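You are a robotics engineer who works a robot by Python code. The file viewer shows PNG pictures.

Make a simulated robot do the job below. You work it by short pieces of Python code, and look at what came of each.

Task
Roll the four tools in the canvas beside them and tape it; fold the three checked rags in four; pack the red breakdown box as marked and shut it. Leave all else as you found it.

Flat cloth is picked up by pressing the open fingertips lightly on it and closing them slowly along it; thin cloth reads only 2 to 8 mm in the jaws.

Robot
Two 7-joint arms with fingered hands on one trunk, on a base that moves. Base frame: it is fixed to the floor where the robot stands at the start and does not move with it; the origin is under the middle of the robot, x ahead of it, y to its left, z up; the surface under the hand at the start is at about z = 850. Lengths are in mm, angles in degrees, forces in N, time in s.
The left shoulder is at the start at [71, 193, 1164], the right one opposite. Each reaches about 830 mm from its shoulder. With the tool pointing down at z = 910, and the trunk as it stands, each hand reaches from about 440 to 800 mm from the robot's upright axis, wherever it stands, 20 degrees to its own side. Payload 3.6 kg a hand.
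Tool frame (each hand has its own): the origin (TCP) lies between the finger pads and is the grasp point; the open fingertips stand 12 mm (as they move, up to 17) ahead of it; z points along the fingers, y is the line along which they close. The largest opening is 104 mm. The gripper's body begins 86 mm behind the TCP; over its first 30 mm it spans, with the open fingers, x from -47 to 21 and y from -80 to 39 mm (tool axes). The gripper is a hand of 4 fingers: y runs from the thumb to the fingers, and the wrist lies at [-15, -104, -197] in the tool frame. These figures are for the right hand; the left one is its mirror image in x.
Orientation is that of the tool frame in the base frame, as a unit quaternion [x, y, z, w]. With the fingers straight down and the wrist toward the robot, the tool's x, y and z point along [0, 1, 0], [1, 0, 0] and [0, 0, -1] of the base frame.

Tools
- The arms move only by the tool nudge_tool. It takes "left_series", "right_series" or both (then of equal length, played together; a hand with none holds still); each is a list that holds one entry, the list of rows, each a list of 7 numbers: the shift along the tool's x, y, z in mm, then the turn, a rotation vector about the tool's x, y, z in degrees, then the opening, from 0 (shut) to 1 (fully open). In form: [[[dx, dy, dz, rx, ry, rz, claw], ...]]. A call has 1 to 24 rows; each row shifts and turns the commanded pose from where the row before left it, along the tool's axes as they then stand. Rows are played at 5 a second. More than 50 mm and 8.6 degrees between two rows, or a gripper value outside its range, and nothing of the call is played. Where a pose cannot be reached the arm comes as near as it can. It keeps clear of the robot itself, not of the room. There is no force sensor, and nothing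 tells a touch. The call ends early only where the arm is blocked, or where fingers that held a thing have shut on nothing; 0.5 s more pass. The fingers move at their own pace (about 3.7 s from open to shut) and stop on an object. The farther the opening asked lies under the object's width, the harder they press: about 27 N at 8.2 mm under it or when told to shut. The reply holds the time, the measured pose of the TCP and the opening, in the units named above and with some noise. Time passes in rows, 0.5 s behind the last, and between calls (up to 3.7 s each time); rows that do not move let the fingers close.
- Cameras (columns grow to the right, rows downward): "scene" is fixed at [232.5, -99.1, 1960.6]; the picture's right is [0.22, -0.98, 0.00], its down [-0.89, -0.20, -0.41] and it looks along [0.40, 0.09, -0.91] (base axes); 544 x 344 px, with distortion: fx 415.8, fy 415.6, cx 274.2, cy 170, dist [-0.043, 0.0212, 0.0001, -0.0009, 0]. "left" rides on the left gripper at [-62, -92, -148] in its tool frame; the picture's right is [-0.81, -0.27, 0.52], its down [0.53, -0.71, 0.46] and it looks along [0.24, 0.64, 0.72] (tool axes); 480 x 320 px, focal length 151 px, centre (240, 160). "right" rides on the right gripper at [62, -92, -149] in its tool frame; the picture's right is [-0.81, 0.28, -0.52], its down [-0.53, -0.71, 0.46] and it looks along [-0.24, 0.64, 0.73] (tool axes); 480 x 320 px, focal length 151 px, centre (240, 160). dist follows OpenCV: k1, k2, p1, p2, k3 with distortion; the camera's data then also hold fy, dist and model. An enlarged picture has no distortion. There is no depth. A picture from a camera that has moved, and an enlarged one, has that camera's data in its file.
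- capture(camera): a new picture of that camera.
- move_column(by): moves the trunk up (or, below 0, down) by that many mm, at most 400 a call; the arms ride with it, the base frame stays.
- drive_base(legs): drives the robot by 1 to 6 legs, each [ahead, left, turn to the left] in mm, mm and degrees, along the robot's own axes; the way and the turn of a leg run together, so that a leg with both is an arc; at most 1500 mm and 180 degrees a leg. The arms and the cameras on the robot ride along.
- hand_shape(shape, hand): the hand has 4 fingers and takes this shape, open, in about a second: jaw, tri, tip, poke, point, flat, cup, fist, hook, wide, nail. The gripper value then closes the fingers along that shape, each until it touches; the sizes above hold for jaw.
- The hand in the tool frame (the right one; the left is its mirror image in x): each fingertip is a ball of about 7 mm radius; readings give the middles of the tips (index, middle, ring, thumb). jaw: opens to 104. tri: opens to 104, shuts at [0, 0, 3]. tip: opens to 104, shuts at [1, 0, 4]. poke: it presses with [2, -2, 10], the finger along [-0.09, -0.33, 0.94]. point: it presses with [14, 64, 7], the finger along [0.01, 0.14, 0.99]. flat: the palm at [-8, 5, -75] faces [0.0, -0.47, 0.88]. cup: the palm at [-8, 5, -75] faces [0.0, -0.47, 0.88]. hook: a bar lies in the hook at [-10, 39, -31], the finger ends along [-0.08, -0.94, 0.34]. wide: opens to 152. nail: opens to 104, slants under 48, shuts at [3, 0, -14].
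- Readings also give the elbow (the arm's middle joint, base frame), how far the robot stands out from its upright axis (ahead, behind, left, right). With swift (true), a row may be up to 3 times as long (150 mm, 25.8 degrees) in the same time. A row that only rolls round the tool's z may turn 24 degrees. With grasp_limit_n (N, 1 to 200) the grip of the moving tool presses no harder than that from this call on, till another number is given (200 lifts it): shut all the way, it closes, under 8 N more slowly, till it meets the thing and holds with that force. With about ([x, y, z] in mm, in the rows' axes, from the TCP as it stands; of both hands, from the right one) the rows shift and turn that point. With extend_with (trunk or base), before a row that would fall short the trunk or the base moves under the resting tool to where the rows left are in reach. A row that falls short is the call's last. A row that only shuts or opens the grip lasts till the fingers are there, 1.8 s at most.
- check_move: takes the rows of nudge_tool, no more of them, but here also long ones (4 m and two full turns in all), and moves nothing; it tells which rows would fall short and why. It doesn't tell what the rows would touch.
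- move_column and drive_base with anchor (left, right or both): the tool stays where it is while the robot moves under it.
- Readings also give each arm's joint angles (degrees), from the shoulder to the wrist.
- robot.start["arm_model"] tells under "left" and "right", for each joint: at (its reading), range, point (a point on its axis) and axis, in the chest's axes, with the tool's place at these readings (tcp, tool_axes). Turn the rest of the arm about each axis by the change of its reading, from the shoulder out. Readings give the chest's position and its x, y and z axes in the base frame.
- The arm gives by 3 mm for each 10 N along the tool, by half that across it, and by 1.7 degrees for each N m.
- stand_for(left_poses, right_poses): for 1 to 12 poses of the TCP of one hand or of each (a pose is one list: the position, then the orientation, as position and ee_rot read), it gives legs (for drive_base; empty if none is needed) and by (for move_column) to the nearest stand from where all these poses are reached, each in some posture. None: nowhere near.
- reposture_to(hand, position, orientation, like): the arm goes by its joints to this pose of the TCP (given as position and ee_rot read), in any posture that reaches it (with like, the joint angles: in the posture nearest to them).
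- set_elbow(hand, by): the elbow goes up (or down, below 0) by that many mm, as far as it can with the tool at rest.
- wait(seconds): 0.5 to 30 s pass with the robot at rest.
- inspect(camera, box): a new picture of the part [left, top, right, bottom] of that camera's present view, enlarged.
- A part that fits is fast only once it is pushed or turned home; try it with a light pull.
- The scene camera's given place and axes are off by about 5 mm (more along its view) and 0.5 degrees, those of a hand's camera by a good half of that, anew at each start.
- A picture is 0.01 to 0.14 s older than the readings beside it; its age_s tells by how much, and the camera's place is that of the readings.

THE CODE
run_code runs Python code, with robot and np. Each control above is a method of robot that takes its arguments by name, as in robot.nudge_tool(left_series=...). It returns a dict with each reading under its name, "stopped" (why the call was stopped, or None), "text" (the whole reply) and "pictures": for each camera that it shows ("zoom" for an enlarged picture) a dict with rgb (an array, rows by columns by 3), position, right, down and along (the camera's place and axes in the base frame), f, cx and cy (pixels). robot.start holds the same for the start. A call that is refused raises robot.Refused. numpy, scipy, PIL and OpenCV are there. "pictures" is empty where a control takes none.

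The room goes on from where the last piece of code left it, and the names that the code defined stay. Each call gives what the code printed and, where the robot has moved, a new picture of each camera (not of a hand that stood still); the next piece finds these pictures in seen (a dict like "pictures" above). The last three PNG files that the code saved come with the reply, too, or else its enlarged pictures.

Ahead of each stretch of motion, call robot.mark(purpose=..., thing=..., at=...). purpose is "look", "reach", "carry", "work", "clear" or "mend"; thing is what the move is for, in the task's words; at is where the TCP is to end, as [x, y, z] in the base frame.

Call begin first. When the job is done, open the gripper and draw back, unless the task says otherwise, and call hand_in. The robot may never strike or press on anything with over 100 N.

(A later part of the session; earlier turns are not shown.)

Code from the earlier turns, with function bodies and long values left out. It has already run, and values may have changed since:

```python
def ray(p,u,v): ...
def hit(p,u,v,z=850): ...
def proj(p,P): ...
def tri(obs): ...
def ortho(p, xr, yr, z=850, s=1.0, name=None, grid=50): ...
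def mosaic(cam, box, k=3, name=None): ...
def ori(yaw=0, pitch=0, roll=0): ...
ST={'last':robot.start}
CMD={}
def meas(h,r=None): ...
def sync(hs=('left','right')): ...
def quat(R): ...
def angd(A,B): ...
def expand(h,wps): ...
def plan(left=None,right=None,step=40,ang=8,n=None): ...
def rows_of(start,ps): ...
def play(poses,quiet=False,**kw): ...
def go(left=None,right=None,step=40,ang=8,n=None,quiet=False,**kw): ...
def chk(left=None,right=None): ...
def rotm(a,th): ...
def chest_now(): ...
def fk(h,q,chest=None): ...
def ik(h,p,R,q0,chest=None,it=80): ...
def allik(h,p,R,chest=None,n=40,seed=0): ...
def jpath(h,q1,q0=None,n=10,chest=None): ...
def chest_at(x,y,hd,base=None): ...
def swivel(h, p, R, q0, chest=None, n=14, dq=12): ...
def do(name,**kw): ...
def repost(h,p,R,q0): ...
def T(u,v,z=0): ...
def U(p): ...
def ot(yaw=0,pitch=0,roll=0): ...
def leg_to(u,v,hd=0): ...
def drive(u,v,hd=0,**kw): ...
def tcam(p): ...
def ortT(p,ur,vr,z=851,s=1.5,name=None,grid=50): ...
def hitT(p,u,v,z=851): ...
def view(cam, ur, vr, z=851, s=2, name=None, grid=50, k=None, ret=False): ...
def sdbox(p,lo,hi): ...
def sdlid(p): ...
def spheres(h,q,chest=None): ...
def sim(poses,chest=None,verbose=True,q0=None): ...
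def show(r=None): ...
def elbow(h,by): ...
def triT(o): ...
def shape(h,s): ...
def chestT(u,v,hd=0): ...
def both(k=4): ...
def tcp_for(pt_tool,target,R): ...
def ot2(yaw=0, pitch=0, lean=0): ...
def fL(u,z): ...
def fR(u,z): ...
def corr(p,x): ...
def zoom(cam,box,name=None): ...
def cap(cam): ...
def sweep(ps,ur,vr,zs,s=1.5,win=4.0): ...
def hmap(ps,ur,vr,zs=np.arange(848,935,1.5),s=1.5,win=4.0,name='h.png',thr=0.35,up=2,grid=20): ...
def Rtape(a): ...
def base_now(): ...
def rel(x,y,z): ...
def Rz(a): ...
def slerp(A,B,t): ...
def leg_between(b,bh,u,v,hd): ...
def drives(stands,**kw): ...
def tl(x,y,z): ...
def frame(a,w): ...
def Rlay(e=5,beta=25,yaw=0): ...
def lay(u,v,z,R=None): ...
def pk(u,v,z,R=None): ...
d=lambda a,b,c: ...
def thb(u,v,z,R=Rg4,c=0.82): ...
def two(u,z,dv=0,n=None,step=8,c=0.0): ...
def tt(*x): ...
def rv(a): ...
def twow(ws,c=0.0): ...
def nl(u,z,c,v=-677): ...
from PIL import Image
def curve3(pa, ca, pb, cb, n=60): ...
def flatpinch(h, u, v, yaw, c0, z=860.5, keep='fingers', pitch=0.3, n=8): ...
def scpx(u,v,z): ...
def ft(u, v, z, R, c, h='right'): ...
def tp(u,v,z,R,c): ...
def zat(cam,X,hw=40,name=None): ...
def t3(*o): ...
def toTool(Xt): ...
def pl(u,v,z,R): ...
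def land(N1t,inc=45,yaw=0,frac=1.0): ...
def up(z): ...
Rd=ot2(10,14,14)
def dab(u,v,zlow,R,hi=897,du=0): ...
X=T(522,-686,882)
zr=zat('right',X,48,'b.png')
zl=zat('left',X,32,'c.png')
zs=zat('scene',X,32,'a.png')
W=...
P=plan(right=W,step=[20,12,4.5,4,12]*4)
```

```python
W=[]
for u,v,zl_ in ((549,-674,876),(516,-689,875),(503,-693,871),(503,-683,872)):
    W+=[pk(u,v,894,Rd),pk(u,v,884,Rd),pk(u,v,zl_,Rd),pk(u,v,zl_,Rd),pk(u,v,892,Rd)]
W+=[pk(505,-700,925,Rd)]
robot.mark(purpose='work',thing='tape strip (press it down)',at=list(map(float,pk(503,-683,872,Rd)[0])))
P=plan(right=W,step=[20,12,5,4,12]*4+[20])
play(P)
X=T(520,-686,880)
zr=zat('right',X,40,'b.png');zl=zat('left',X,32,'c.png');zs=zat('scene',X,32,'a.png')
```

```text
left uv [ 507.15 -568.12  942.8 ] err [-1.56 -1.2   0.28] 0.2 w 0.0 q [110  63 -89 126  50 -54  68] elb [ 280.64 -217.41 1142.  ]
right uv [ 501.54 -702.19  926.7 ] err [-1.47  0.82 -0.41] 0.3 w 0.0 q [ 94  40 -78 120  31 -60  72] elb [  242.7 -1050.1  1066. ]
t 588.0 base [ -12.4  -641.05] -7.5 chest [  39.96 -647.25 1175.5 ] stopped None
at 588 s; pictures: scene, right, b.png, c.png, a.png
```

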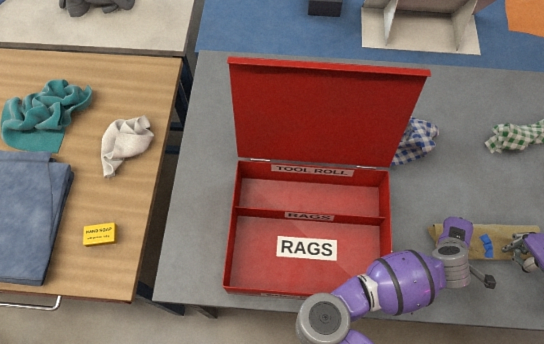

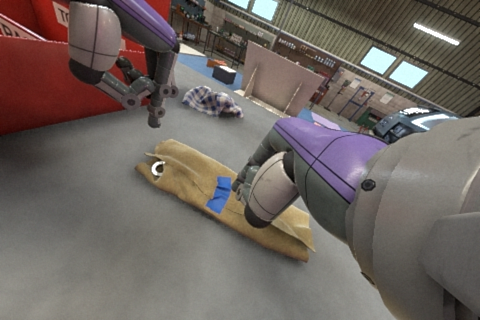

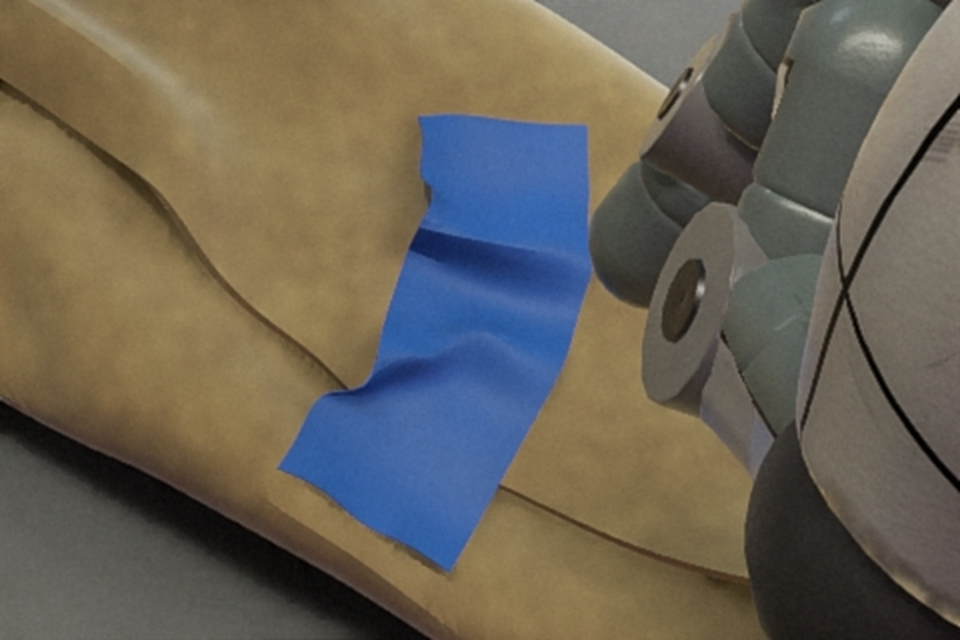

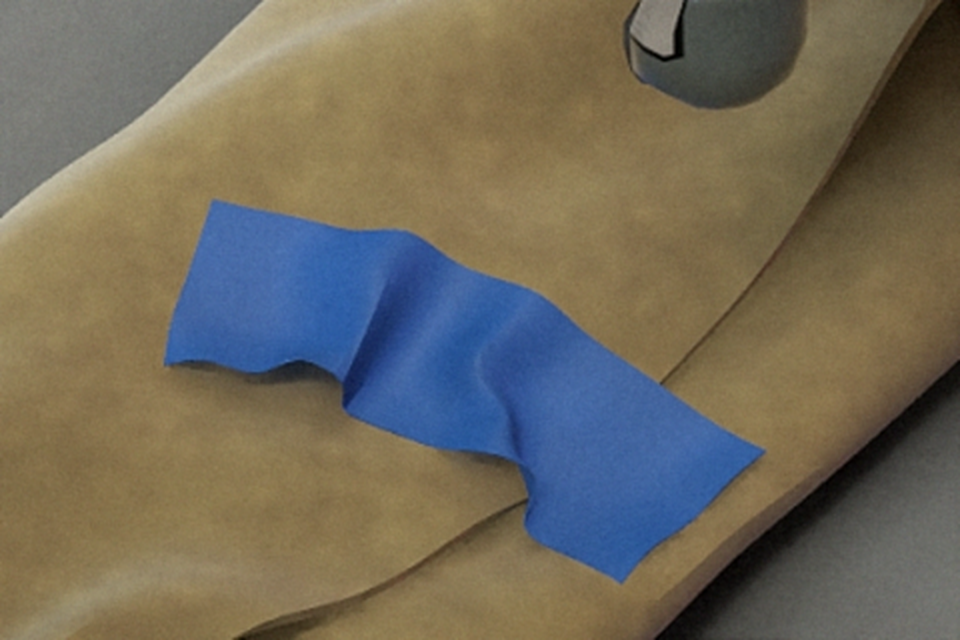

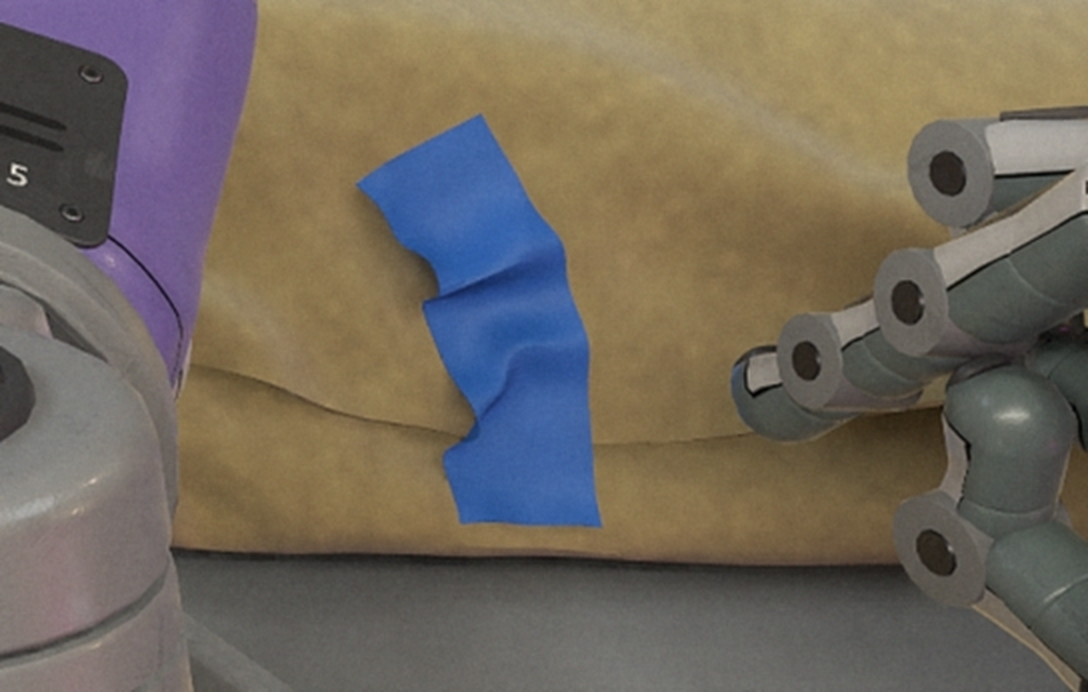

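```python
print({k:v for k,v in ST['last'].items() if 'stand' in k or 'out' in k})
robot.mark(purpose='clear',thing='tool roll',at=list(map(float,T(490,-860,1000))))
P=plan(left=[(T(510,-545,1000),ot(-9,0),1.0)],right=[(T(480,-770,975),ot(0,5),1.0),(T(470,-865,1000),ot(-5,0),1.0)],step=45)
s=sim(P);play(P)
shape('left','jaw');shape('right','jaw')
p=cap('right');Image.fromarray(p['rgb']).resize((960,640),Image.LANCZOS).save('b.png')
view('scene',(420,740),(-880,-480),z=876,s=2,name='a.png')
```

```text
{"right joints allow a turn about the tool's z of": [120.0, -40.0], 'stands out': [560.0, 260.0, 520.0, 440.0]}
left rows 6 fail None {'box': (112, 'palm', 0), 'lid': (187, 'palm', 0), 'table': (142, 'palm', 0)} q [121.44  56.57 -87.36 124.4   60.13 -78.97  69.04] elb [ 309.73 -242.68 1178.1 ]
right rows 6 fail None {'box': (302, 'cam', 0), 'lid': (362, 'palm', 0), 'table': (124, 'palm', 0)} q [108.72  54.41 -72.38 123.58  57.35 -85.01  63.83] elb [  201.13 -1102.98  1140.76]
arm-arm 86 2
left uv [ 508.88 -546.64  999.9 ] err [-1.12 -1.64 -0.1 ] 0.3 w 0.0 q [120  56 -87 125  60 -79  69] elb [ 310.13 -243.11 1176.  ]
right uv [ 469.29 -864.6   999.6 ] err [-0.71  0.4  -0.4 ] 0.3 w 0.0 q [109  55 -73 124  57 -84  64] elb [  200.26 -1103.35  1142.  ]
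t 589.6 base [ -12.41 -641.15] -7.5 chest [  39.75 -647.32 1176.3 ] stopped None
left jaw 95.5 [[-4.7, 55.0, 4.3], [11.0, 52.5, 3.8], [26.7, 50.5, 1.6], [0.0, -57.6, 2.4]]
right jaw 94.3 [[4.7, 52.9, 3.9], [-10.7, 55.6, 4.0], [-27.3, 49.6, 2.2], [0.6, -57.2, 2.1]]
at 594 s; pictures: scene, right, left, b.png, a.png
```

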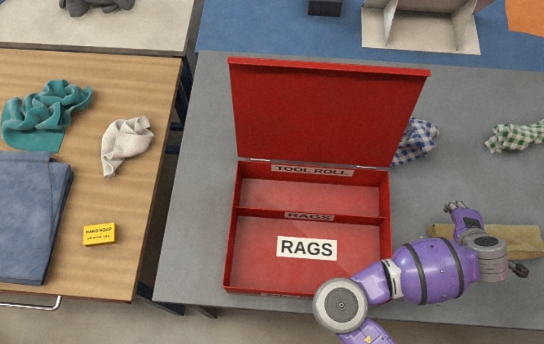

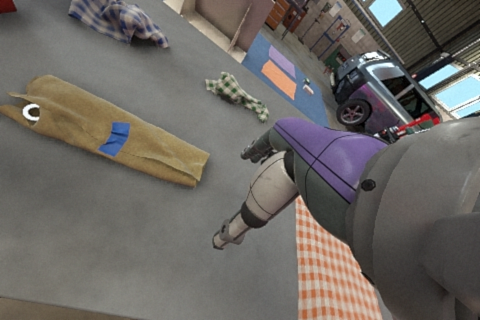

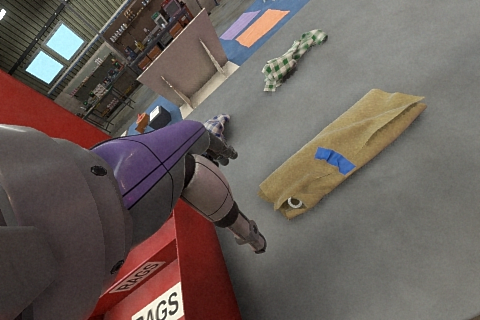

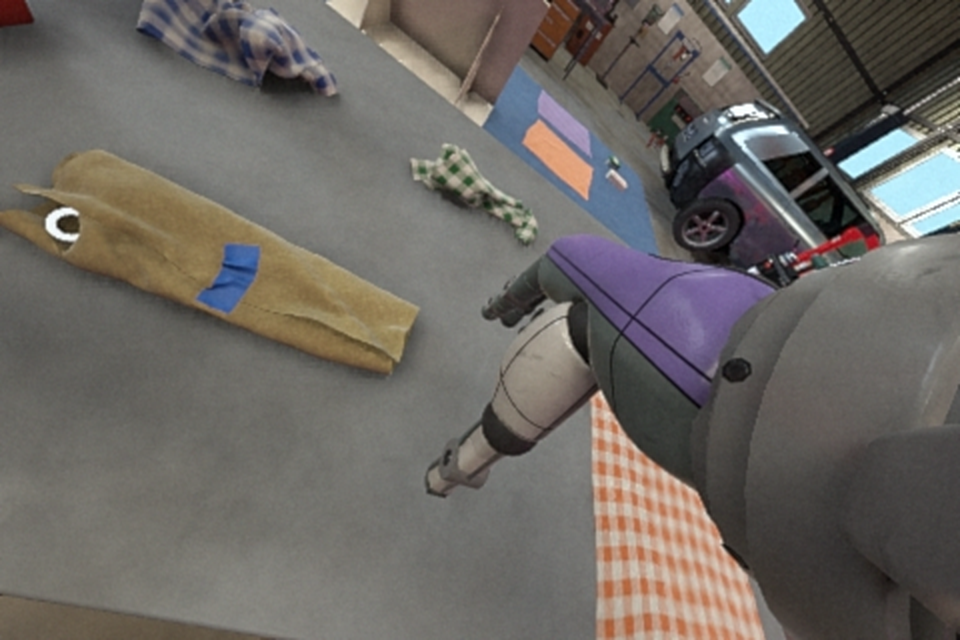

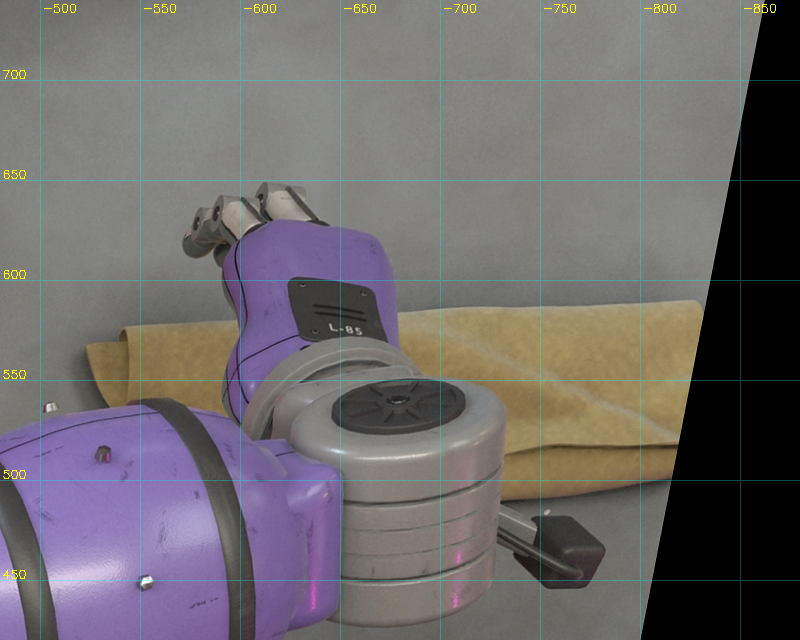

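```python
robot.mark(purpose='reach',thing='orange checked rag',at=list(map(float,T(670,-1430,862))))
drive(-25,-1272,0)
view('left',(300,800),(-1520,-1020),z=852,s=2,name='a.png')
view('right',(300,800),(-1520,-1020),z=852,s=2,name='b.png')
```

```text
leg [  28.71 -630.87    7.5 ]
left uv [  477.51 -1113.83  1000.1 ] err [0. 0. 0.] 0.0 w 103.5 q [120  56 -87 125  60 -79  69] elb [ 240.19 -839.35 1176.  ]
right uv [  480.85 -1434.13   999.5 ] err [0. 0. 0.] 0.0 w 96.6 q [109  54 -73 124  57 -85  64] elb [  246.66 -1706.07  1142.  ]
t 600.8 base [  -26.09 -1277.26] -0.6 chest [   26.2  -1276.57  1176.3 ] stopped None
base uv [  -26.09 -1277.26     0.  ] -0.5999999999999996
at 606 s; pictures: scene, right, left, a.png, b.png
```

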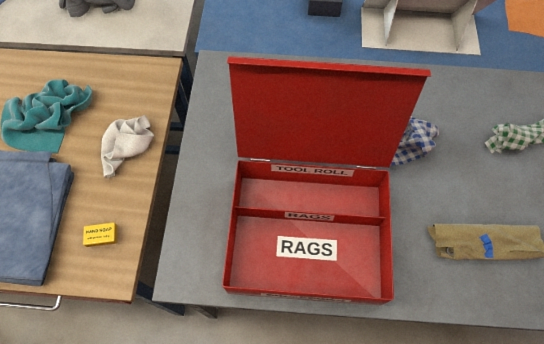

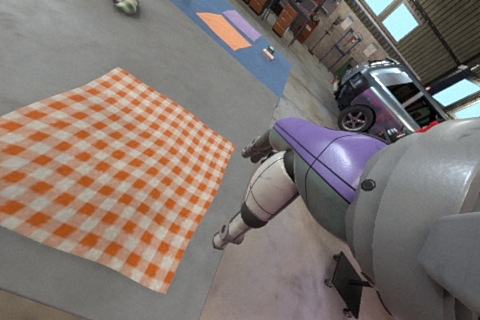

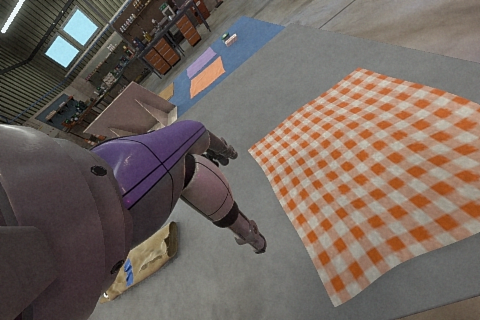

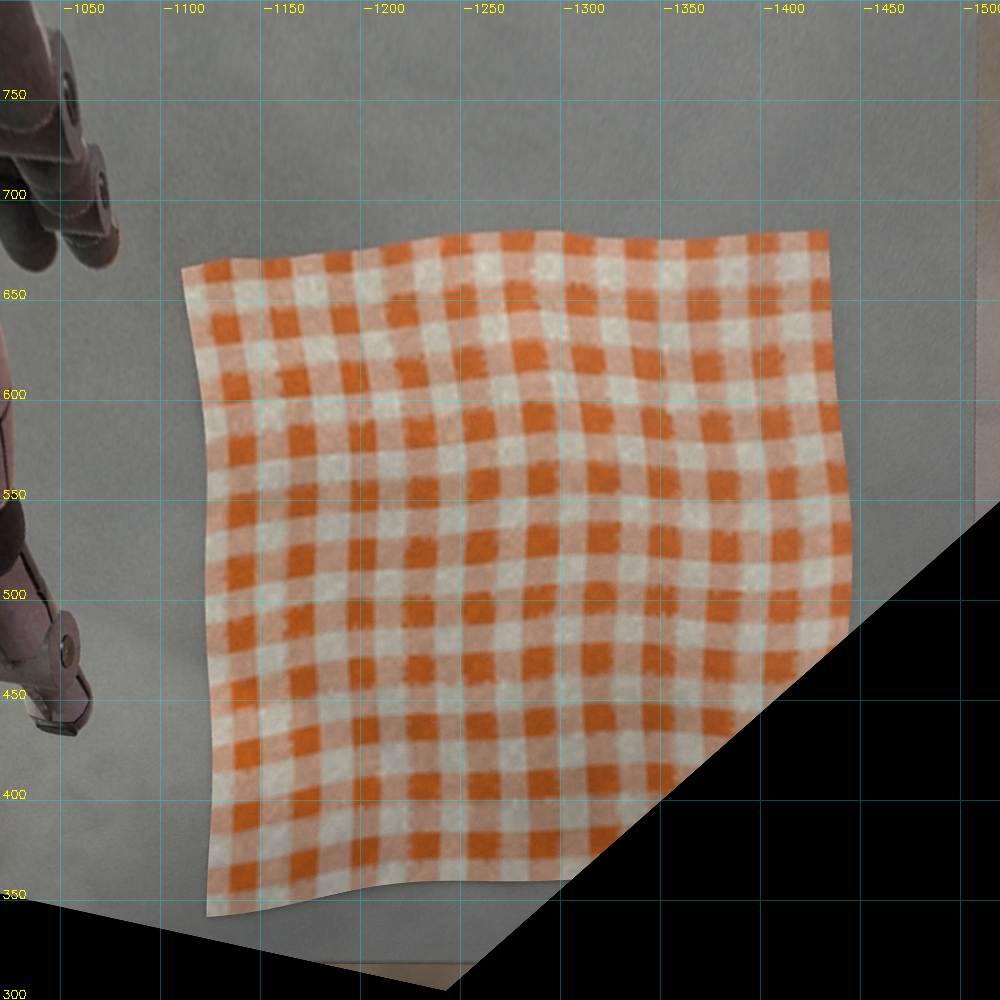

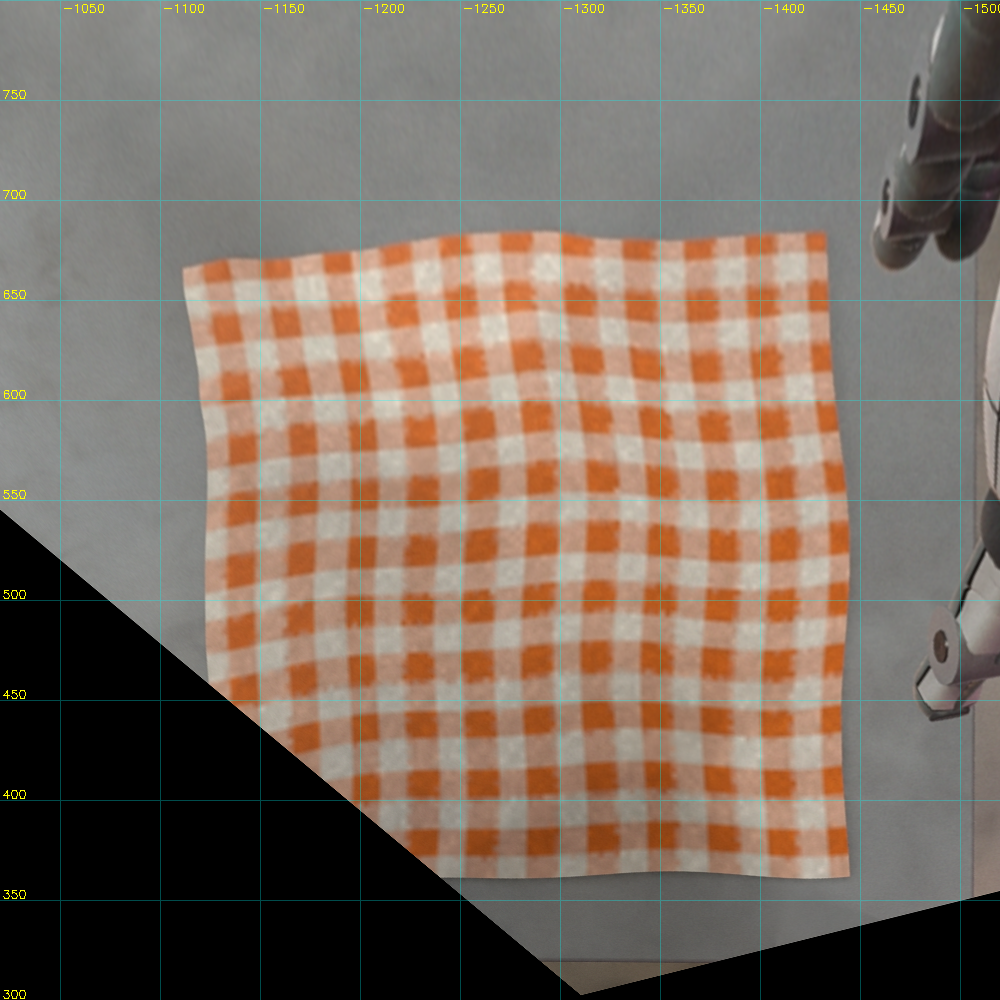

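```python
print(robot.start['arm_model']['left'].keys() if hasattr(robot.start['arm_model']['left'],'keys') else type(robot.start['arm_model']['left']))
am=robot.start['arm_model']['left']
print([j['range'] for j in (am['joints'] if 'joints' in am else [])])
v0=-1277
for nm,(ul,ur) in {'L near/R far, near half':(395,535),'L far/R near, near half':(535,395),'L near/R far, far half':(530,670),'L far/R near, far half':(670,530)}.items():
  for yl,yr in ((-70,70),(-85,85)):
    print('==',nm,yl,yr)
    P=plan(left=[(T(ul,v0+90,980),ot(yl,0),0.4),(T(ul,v0,861),ot(yl,0),0.4),(T(ul,v0,1040),ot(yl,0),0),(T(ul,v0+160,866),ot(yl,0),0)],right=[(T(ur,v0-90,980),ot(yr,0),0.4),(T(ur,v0,861),ot(yr,0),0.4),(T(ur,v0,1040),ot(yr,0),0),(T(ur,v0+160,866),ot(yr,0),0)],step=60,ang=15)
    s=sim(P)
```

```text
dict_keys(['at', 'range', 'point', 'axis', 'slides', 'tcp', 'tool_axes'])
[]
== L near/R far, near half -70 70
left rows 15 fail None {'box': (417, 'elbow', 14), 'lid': (593, 'elbow', 6), 'table': (43, 'palm', 7)} q [103.4   67.89 -93.1  119.7   91.15 -43.32 -24.14] elb [ 182.94 -805.84 1128.68]
right rows 15 fail None {'box': (674, 'palm', 14), 'lid': (686, 'palm', 14), 'table': (43, 'palm', 7)} q [101.85   2.82 -83.07  63.47  80.31 -51.73 -12.81] elb [  345.2  -1455.36  1081.71]
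arm-arm 46 14
== L near/R far, near half -85 85
left rows 16 fail None {'box': (417, 'elbow', 15), 'lid': (593, 'elbow', 6), 'table': (43, 'palm', 8)} q [101.82  64.63 -89.74 113.42 104.09 -50.93 -46.73] elb [ 197.26 -814.49 1122.1 ]
right rows 16 fail None {'box': (670, 'palm', 15), 'lid': (683, 'palm', 15), 'table': (43, 'palm', 8)} q [101.84  -1.14 -80.2   52.46  93.4  -57.48 -39.46] elb [  343.98 -1433.99  1083.56]
arm-arm 66 15
== L far/R near, near half -70 70
left rows 15 fail None {'box': (446, 'elbow', 0), 'lid': (568, 'forearm', 14), 'table': (43, 'palm', 7)} q [102.3   48.16 -84.63  83.79 105.19 -53.14 -44.17] elb [ 265.39 -870.8  1106.66]
right rows 15 fail None {'box': (674, 'palm', 14), 'lid': (725, 'palm', 14), 'table': (43, 'palm', 7)} q [ 98.92  12.42 -87.96 101.4   57.94 -56.73  22.16] elb [  337.69 -1507.6   1064.69]
arm-arm 46 14
== L far/R near, near half -85 85
left rows 16 fail None {'box': (445, 'elbow', 0), 'lid': (564, 'forearm', 15), 'table': (43, 'palm', 8)} q [102.04  43.56 -82.5   74.64 112.69 -63.64 -63.87] elb [ 281.07 -889.85 1102.14]
right rows 16 fail None {'box': (670, 'palm', 15), 'lid': (723, 'palm', 15), 'table': (43, 'palm', 8)} q [ 99.63  11.98 -87.17  95.77  73.09 -53.76  -2.19] elb [  339.34 -1505.23  1068.65]
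arm-arm 66 15
== L near/R far, far half -70 70
left rows 15 fail None {'box': (444, 'elbow', 14), 'lid': (569, 'forearm', 14), 'table': (43, 'palm', 7)} q [102.32  48.98 -84.95  85.33 104.84 -52.67 -43.39] elb [ 262.44 -867.55 1107.45]
right rows 15 fail 4 {'box': (689, 'palm', 14), 'lid': (693, 'palm', 14), 'table': (32, 'palm', 14)} q [105.14 -20.82 -74.86   4.   101.24 -55.75 -57.61] elb [  319.85 -1331.76  1110.36]
arm-arm 1 14
== L near/R far, far half -85 85
left rows 16 fail None {'box': (445, 'elbow', 0), 'lid': (565, 'forearm', 15), 'table': (43, 'palm', 8)} q [101.99  44.46 -82.76  76.37 112.5  -63.08 -63.13] elb [ 278.   -885.99 1102.67]
right rows 16 fail 5 {'box': (691, 'palm', 15), 'lid': (696, 'palm', 15), 'table': (40, 'palm', 15)} q [105.81 -18.69 -81.14   5.82 113.88 -63.23 -72.12] elb [  324.41 -1341.71  1109.51]
arm-arm -11 15
== L far/R near, far half -70 70
left rows 15 fail 4 {'box': (452, 'elbow', 0), 'lid': (574, 'wrist', 14), 'table': (41, 'palm', 7)} q [107.66   8.24 -73.61   4.   112.08 -73.06 -83.34] elb [  352.75 -1066.85  1117.61]
right rows 15 fail None {'box': (674, 'palm', 14), 'lid': (687, 'palm', 14), 'table': (43, 'palm', 7)} q [101.77   3.46 -83.34  65.3   79.47 -51.69 -11.27] elb [  345.17 -1458.87  1081.11]
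arm-arm 38 14
== L far/R near, far half -85 85
left rows 16 fail 5 {'box': (450, 'elbow', 0), 'lid': (574, 'wrist', 15), 'table': (44, 'palm', 8)} q [108.48   9.53 -89.84   6.52 129.42 -79.85 -94.63] elb [  351.78 -1060.97  1114.05]
right rows 16 fail None {'box': (670, 'palm', 15), 'lid': (684, 'palm', 15), 'table': (43, 'palm', 8)} q [101.71  -0.26 -80.57  54.76  92.74 -57.12 -37.82] elb [  344.22 -1438.79  1082.53]
arm-arm 23 8
at 606 s; pictures: none, as the robot has not moved
```

```python
print(am['range'])
l0,l1=flatpinch('left',505.5,-1137,3,0.44,z=859.5,keep='mid')
r0,r1=flatpinch('right',522.5,-1427,3,0.44,z=859.5,keep='mid')
robot.mark(purpose='reach',thing='orange checked rag',at=list(map(float,r0[0])))
P=plan(left=[(l0[0]+d(0,0,22),l0[1],0.44),l0],right=[(r0[0]+d(0,0,22),r0[1],0.44),r0],step=[14,8])
s=sim(P);play(P,grasp_limit_n=15)
go(left=[l1],right=[r1],n=9,quiet=True,grasp_limit_n=15)
robot.mark(purpose='work',thing='orange checked rag (first fold)',at=list(map(float,T(395,-1427,868))))
go(left=[(l1[0]+d(0,0,1),l1[1],0),(l1[0]+d(3,0,35),l1[1],0)],right=[(r1[0]+d(0,0,1),r1[1],0),(r1[0]+d(3,0,35),r1[1],0)],n=[2,3])
both()
```

```text
[[-66.0, 170.0], [-23.0, 147.0], [-147.0, 147.0], [2.0, 144.0], [-164.0, 164.0], [-115.0, 115.0], [-172.0, 172.0]]
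left rows 12 fail None {'box': (446, 'elbow', 1), 'lid': (592, 'elbow', 6), 'table': (42, 'palm', 11)} q [105.34  47.23 -95.4  114.32  38.28 -71.16  81.33] elb [ 270.43 -874.58 1112.4 ]
right rows 12 fail None {'box': (951, 'cam', 11), 'lid': (983, 'cam', 11), 'table': (42, 'palm', 11)} q [ 95.1   48.87 -81.54 110.46  39.15 -68.55  65.42] elb [  254.32 -1685.06  1081.21]
arm-arm 127 10
left uv [  505.75 -1136.41   862.2 ] err [0.25 0.59 2.7 ] 0.2 w 44.5 q [105  47 -95 114  38 -72  81] elb [ 270.36 -873.25 1112.  ]
right uv [  522.53 -1425.36   862.8 ] err [0.03 1.64 3.3 ] 0.2 w 45.6 q [ 95  49 -81 110  39 -69  66] elb [  255.04 -1684.07  1083.  ]
t 609.6 base [  -26.06 -1277.06] -0.6 chest [   25.38 -1275.33  1176.7 ] stopped None
STOPPED stopped in row 5 (right hand): the held thing left the tool; the commanded pose is now the measured one
left uv [  508.53 -1136.12   895.2 ] err [0.03 0.88 0.  ] 0.2 w 3.6 q [109  48 -94 116  43 -74  79] elb [ 271.75 -871.43 1129.  ]
right uv [  525.33 -1425.58   895.6 ] err [-0.17  1.42  0.4 ] 0.2 w 0.0 q [ 98  49 -79 112  43 -72  64] elb [  257.86 -1685.51  1095.  ]
t 615.0 base [  -26.06 -1277.06] -0.6 chest [   26.07 -1275.44  1176.5 ] stopped stopped in row 5 (right hand): the held thing left the tool; the commanded pose is now the measured one
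at 615 s; pictures: scene, right, left, z1.png, z2.png
```

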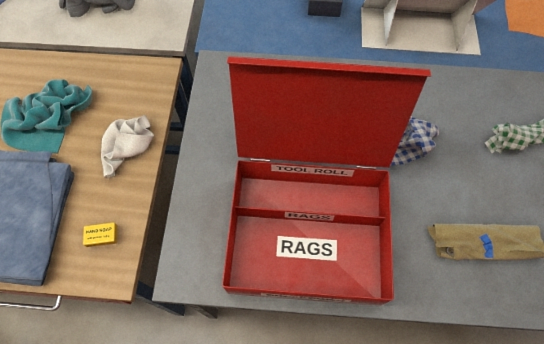

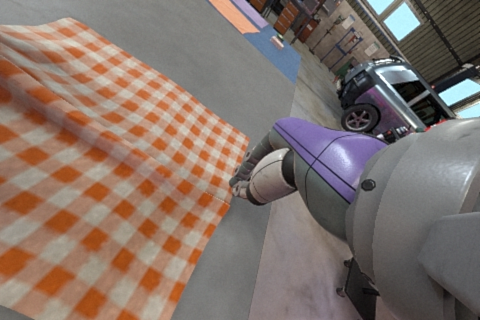

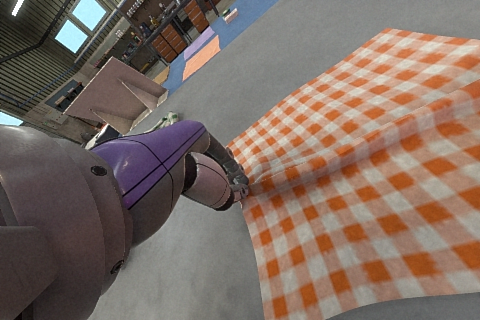

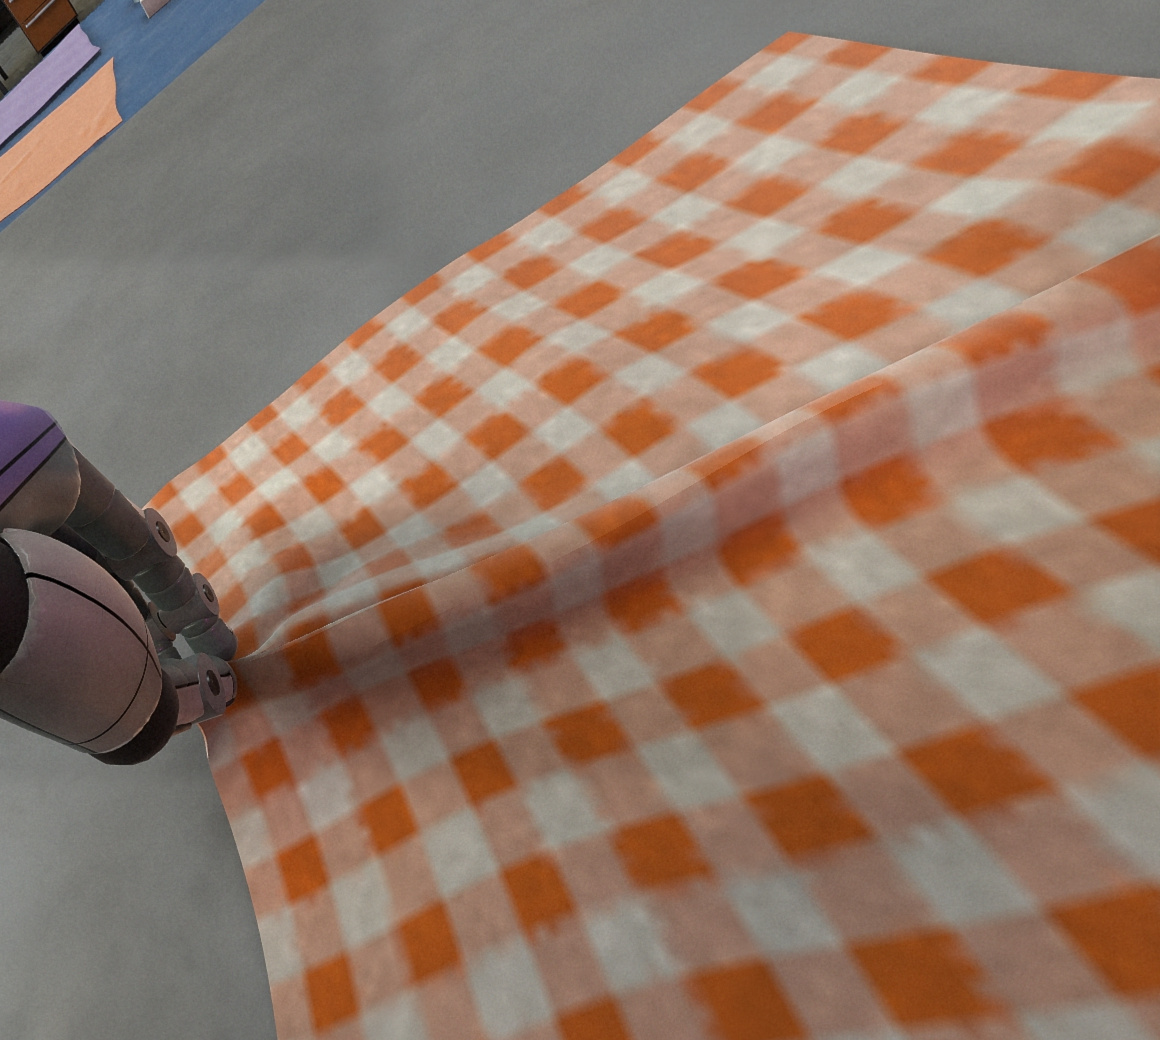

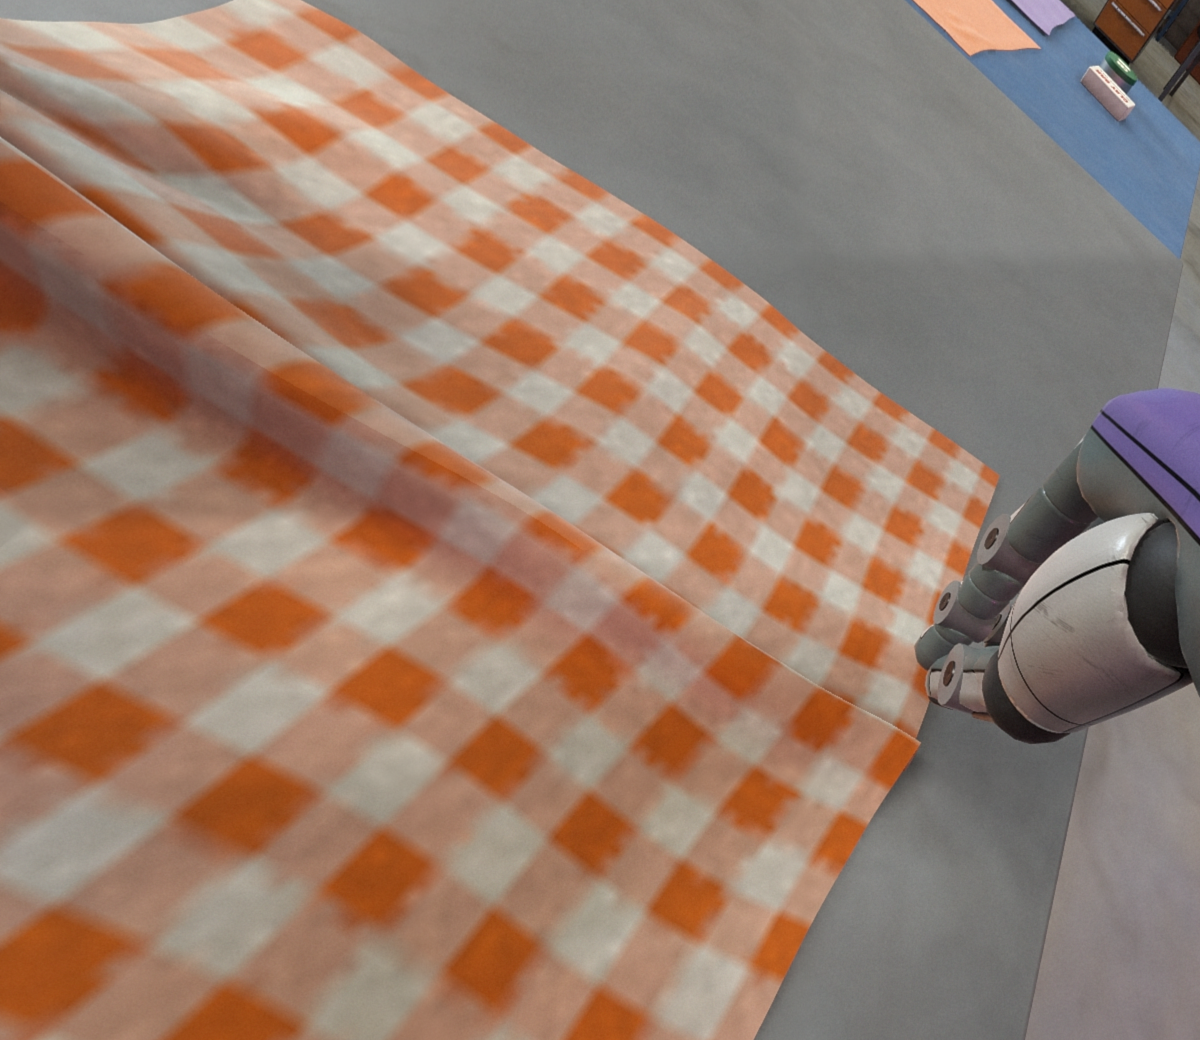

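```python
print(CMD['left'][2],CMD['right'][2])
a=view('right',(440,620),(-1480,-1300),z=865,s=4,name='b.png',grid=20)
b=view('left',(440,620),(-1480,-1300),z=865,s=4,name='a.png',grid=20)
ml=mosaic('left',[380,0,480,130],5,'c.png')
```

```text
0.0 0.0
at 615 s; pictures: b.png, a.png, c.png
```

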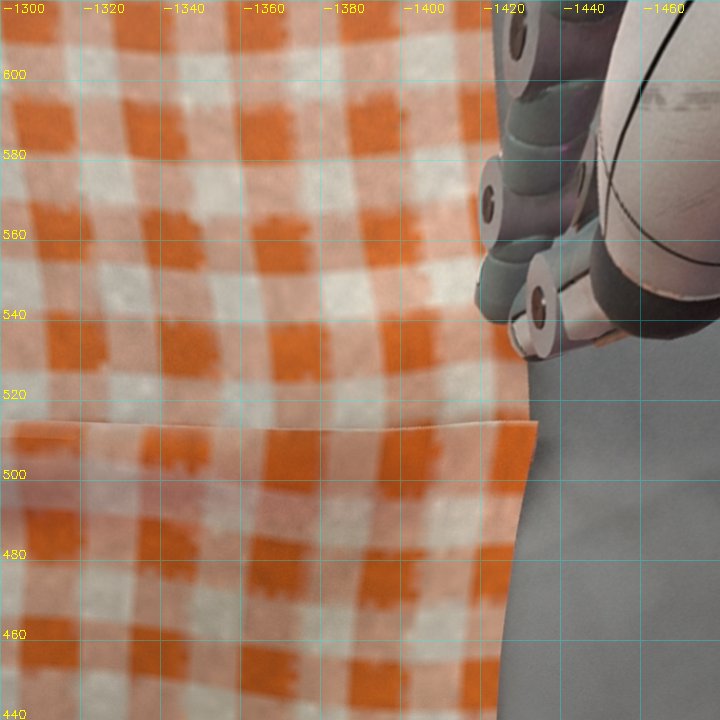

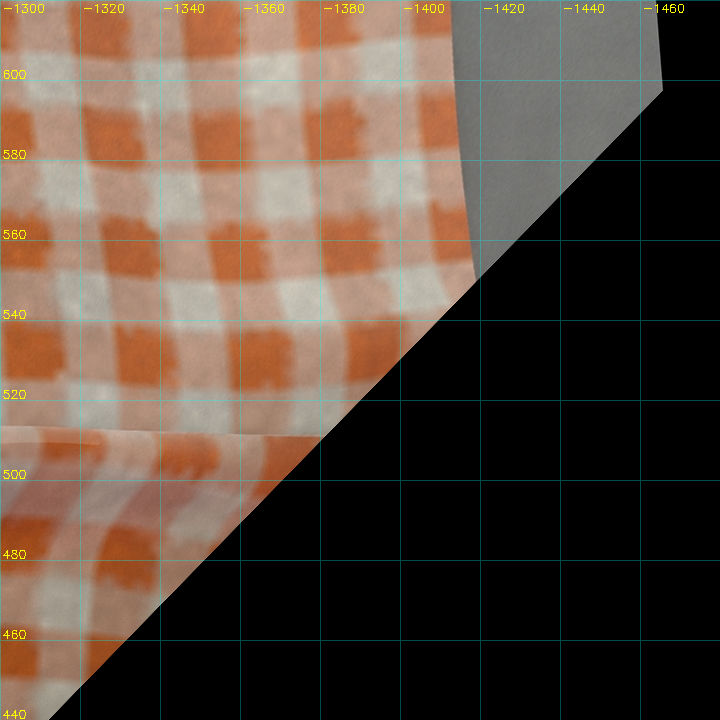

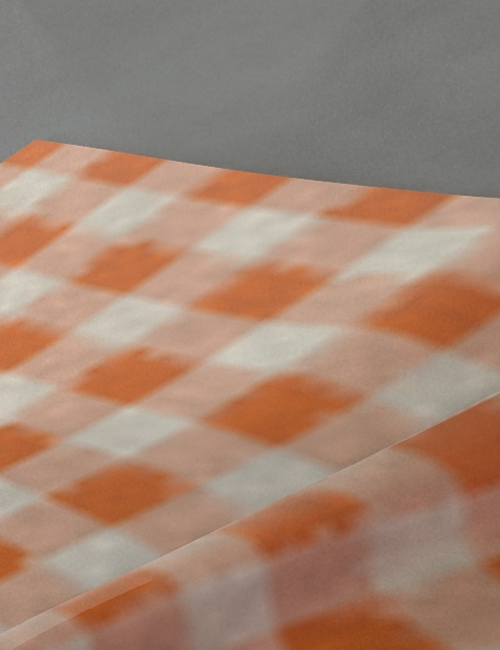

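```python
r0,r1=flatpinch('right',509,-1408,3,0.40,z=859.5,keep='mid')
robot.mark(purpose='mend',thing='orange checked rag',at=list(map(float,r0[0])))
P=plan(right=[(T(511,-1409,893),r0[1],0.40),(r0[0]+d(0,0,20),r0[1],0.40),r0],n=[5,1,3])
s=sim(P);play(P,grasp_limit_n=18)
go(right=[r1],n=8,grasp_limit_n=18)
robot.mark(purpose='work',thing='orange checked rag (first fold)',at=list(map(float,T(395,-1412,868))))
go(right=[(r1[0]+d(0,0,1),r1[1],0),(T(520,-1412,895),r1[1],0)],n=[2,3])
both(3)
```

```text
right rows 9 fail None {'box': (932, 'cam', 8), 'lid': (969, 'cam', 8), 'table': (42, 'palm', 8)} q [ 94.19  47.28 -81.39 113.25  37.21 -71.77  68.39] elb [  258.29 -1677.63  1076.17]
arm-arm 109 5
left uv [  508.12 -1136.16   895.4 ] err [-0.41 -0.04  0.2 ] 0.0 w 3.1 q [109  48 -94 116  43 -74  79] elb [ 271.75 -871.43 1129.  ]
right uv [  509.46 -1407.51   862.6 ] err [0.46 0.49 3.1 ] 0.2 w 41.6 q [ 94  47 -80 113  37 -72  68] elb [  258.21 -1676.46  1075.  ]
t 617.4 base [  -26.06 -1277.06] -0.6 chest [   25.38 -1275.33  1176.7 ] stopped None
left uv [  508.32 -1136.19   895.1 ] err [-0.21 -0.07 -0.1 ] 0.0 w 3.1 q [109  48 -94 116  43 -74  79] elb [ 271.75 -871.43 1129.  ]
right uv [  509.48 -1408.02   861.6 ] err [ 0.48 -0.02  1.4 ] 0.3 w 8.2 q [ 94  47 -80 113  37 -72  68] elb [  258.06 -1677.45  1074.  ]
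t 619.8 base [  -26.06 -1277.06] -0.6 chest [   25.77 -1275.39  1176.5 ] stopped None
left uv [  508.5  -1136.31   895.1 ] err [-0.03 -0.2  -0.1 ] 0.2 w 3.1 q [109  48 -94 116  43 -74  79] elb [ 271.75 -871.43 1129.  ]
right uv [  520.37 -1411.58   895.2 ] err [0.37 0.42 0.2 ] 0.2 w 3.6 q [ 98  47 -79 113  42 -74  66] elb [  264.   -1678.35  1093.  ]
t 621.3 base [  -26.06 -1277.06] -0.6 chest [   26.18 -1275.36  1176.3 ] stopped None
at 621 s; pictures: scene, right, z1.png, z2.png
```

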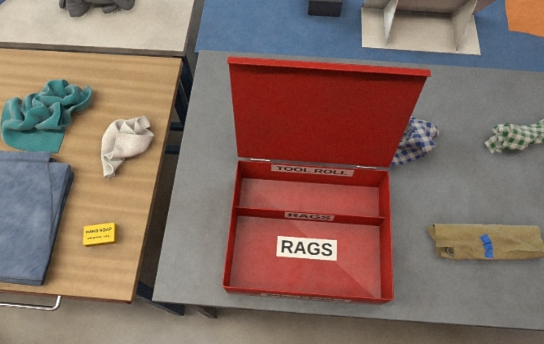

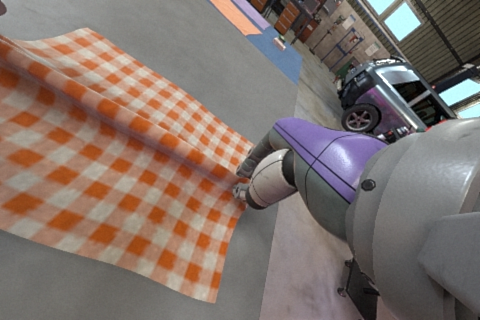

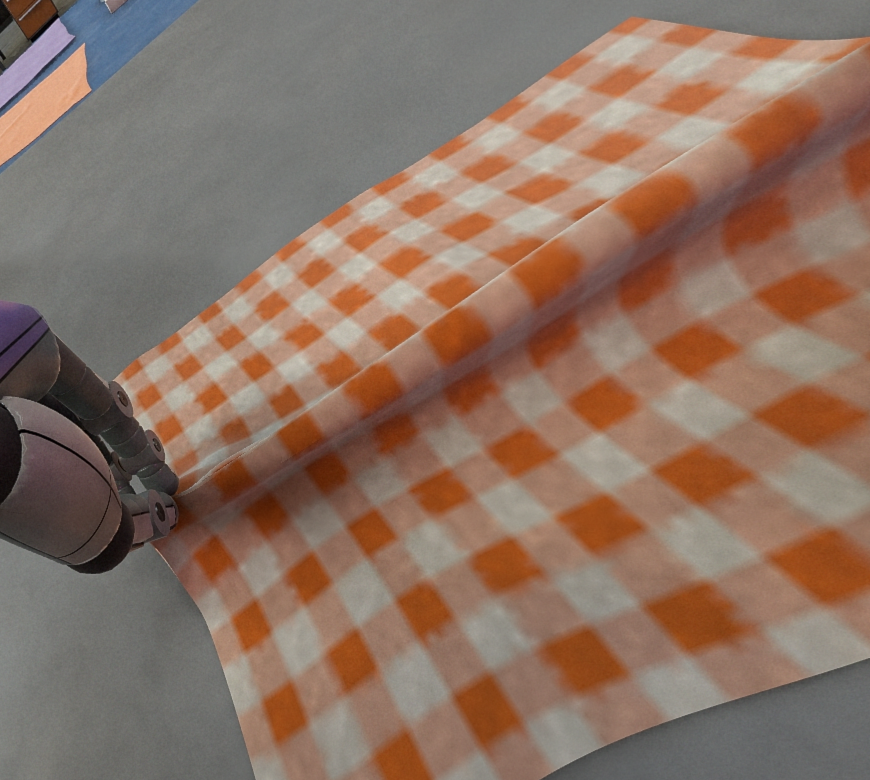

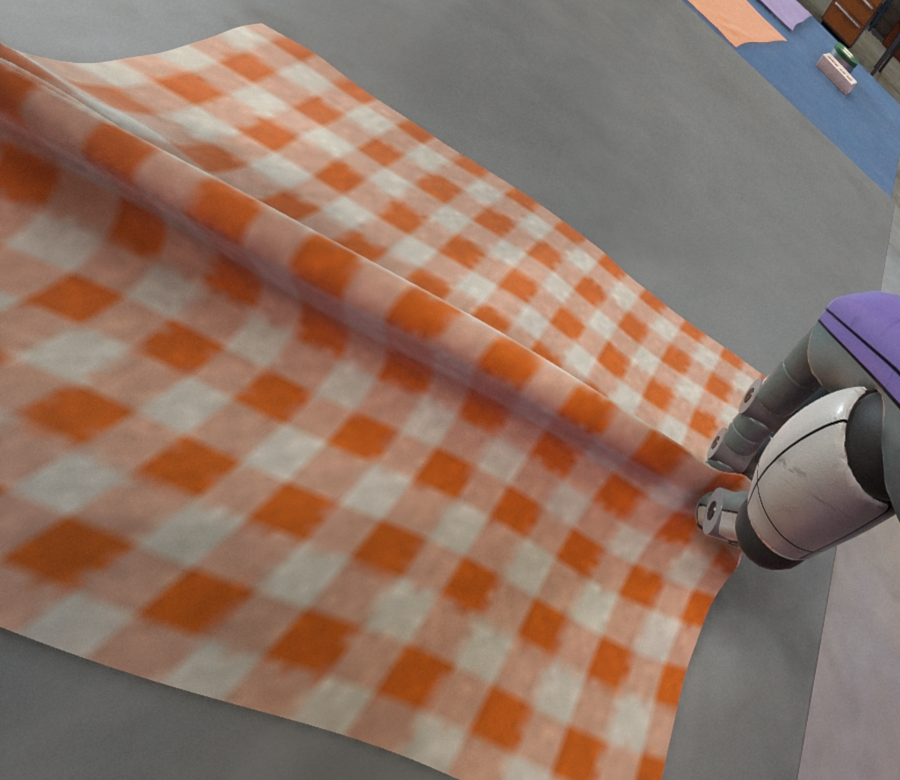

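```python
R0f=ot(0,0)
P=plan(left=[(T(535,-1135,960),R0f,0),(T(575,-1134,1028),R0f,0)],right=[(T(540,-1412,960),R0f,0),(T(575,-1412,1028),R0f,0)],step=14)
s=sim(P);play(P,grasp_limit_n=18)
both(3)
```

```text
left rows 12 fail None {'box': (454, 'elbow', 0), 'lid': (592, 'elbow', 0), 'table': (88, 'palm', 0)} q [123.05  42.5  -85.94  99.68  63.31 -76.73  59.46] elb [ 292.37 -893.41 1189.82]
right rows 12 fail None {'box': (938, 'cam', 1), 'lid': (959, 'cam', 11), 'table': (88, 'palm', 0)} q [113.15  40.44 -72.4   99.57  57.5  -84.1   55.86] elb [  299.21 -1649.08  1152.93]
arm-arm 112 0
left uv [  575.48 -1134.11  1027.9 ] err [ 0.48 -0.11 -0.1 ] 0.2 w 2.3 q [122  42 -85  99  63 -77  59] elb [ 293.62 -893.96 1187.  ]
right uv [  575.07 -1412.37  1027.7 ] err [ 0.07 -0.37 -0.3 ] 0.3 w 3.6 q [112  40 -72 100  57 -84  56] elb [  298.74 -1649.22  1151.  ]
t 624.9 base [  -26.06 -1277.06] -0.6 chest [   25.87 -1275.41  1177.4 ] stopped None
at 626 s; pictures: scene, right, left, z1.png, z2.png
```

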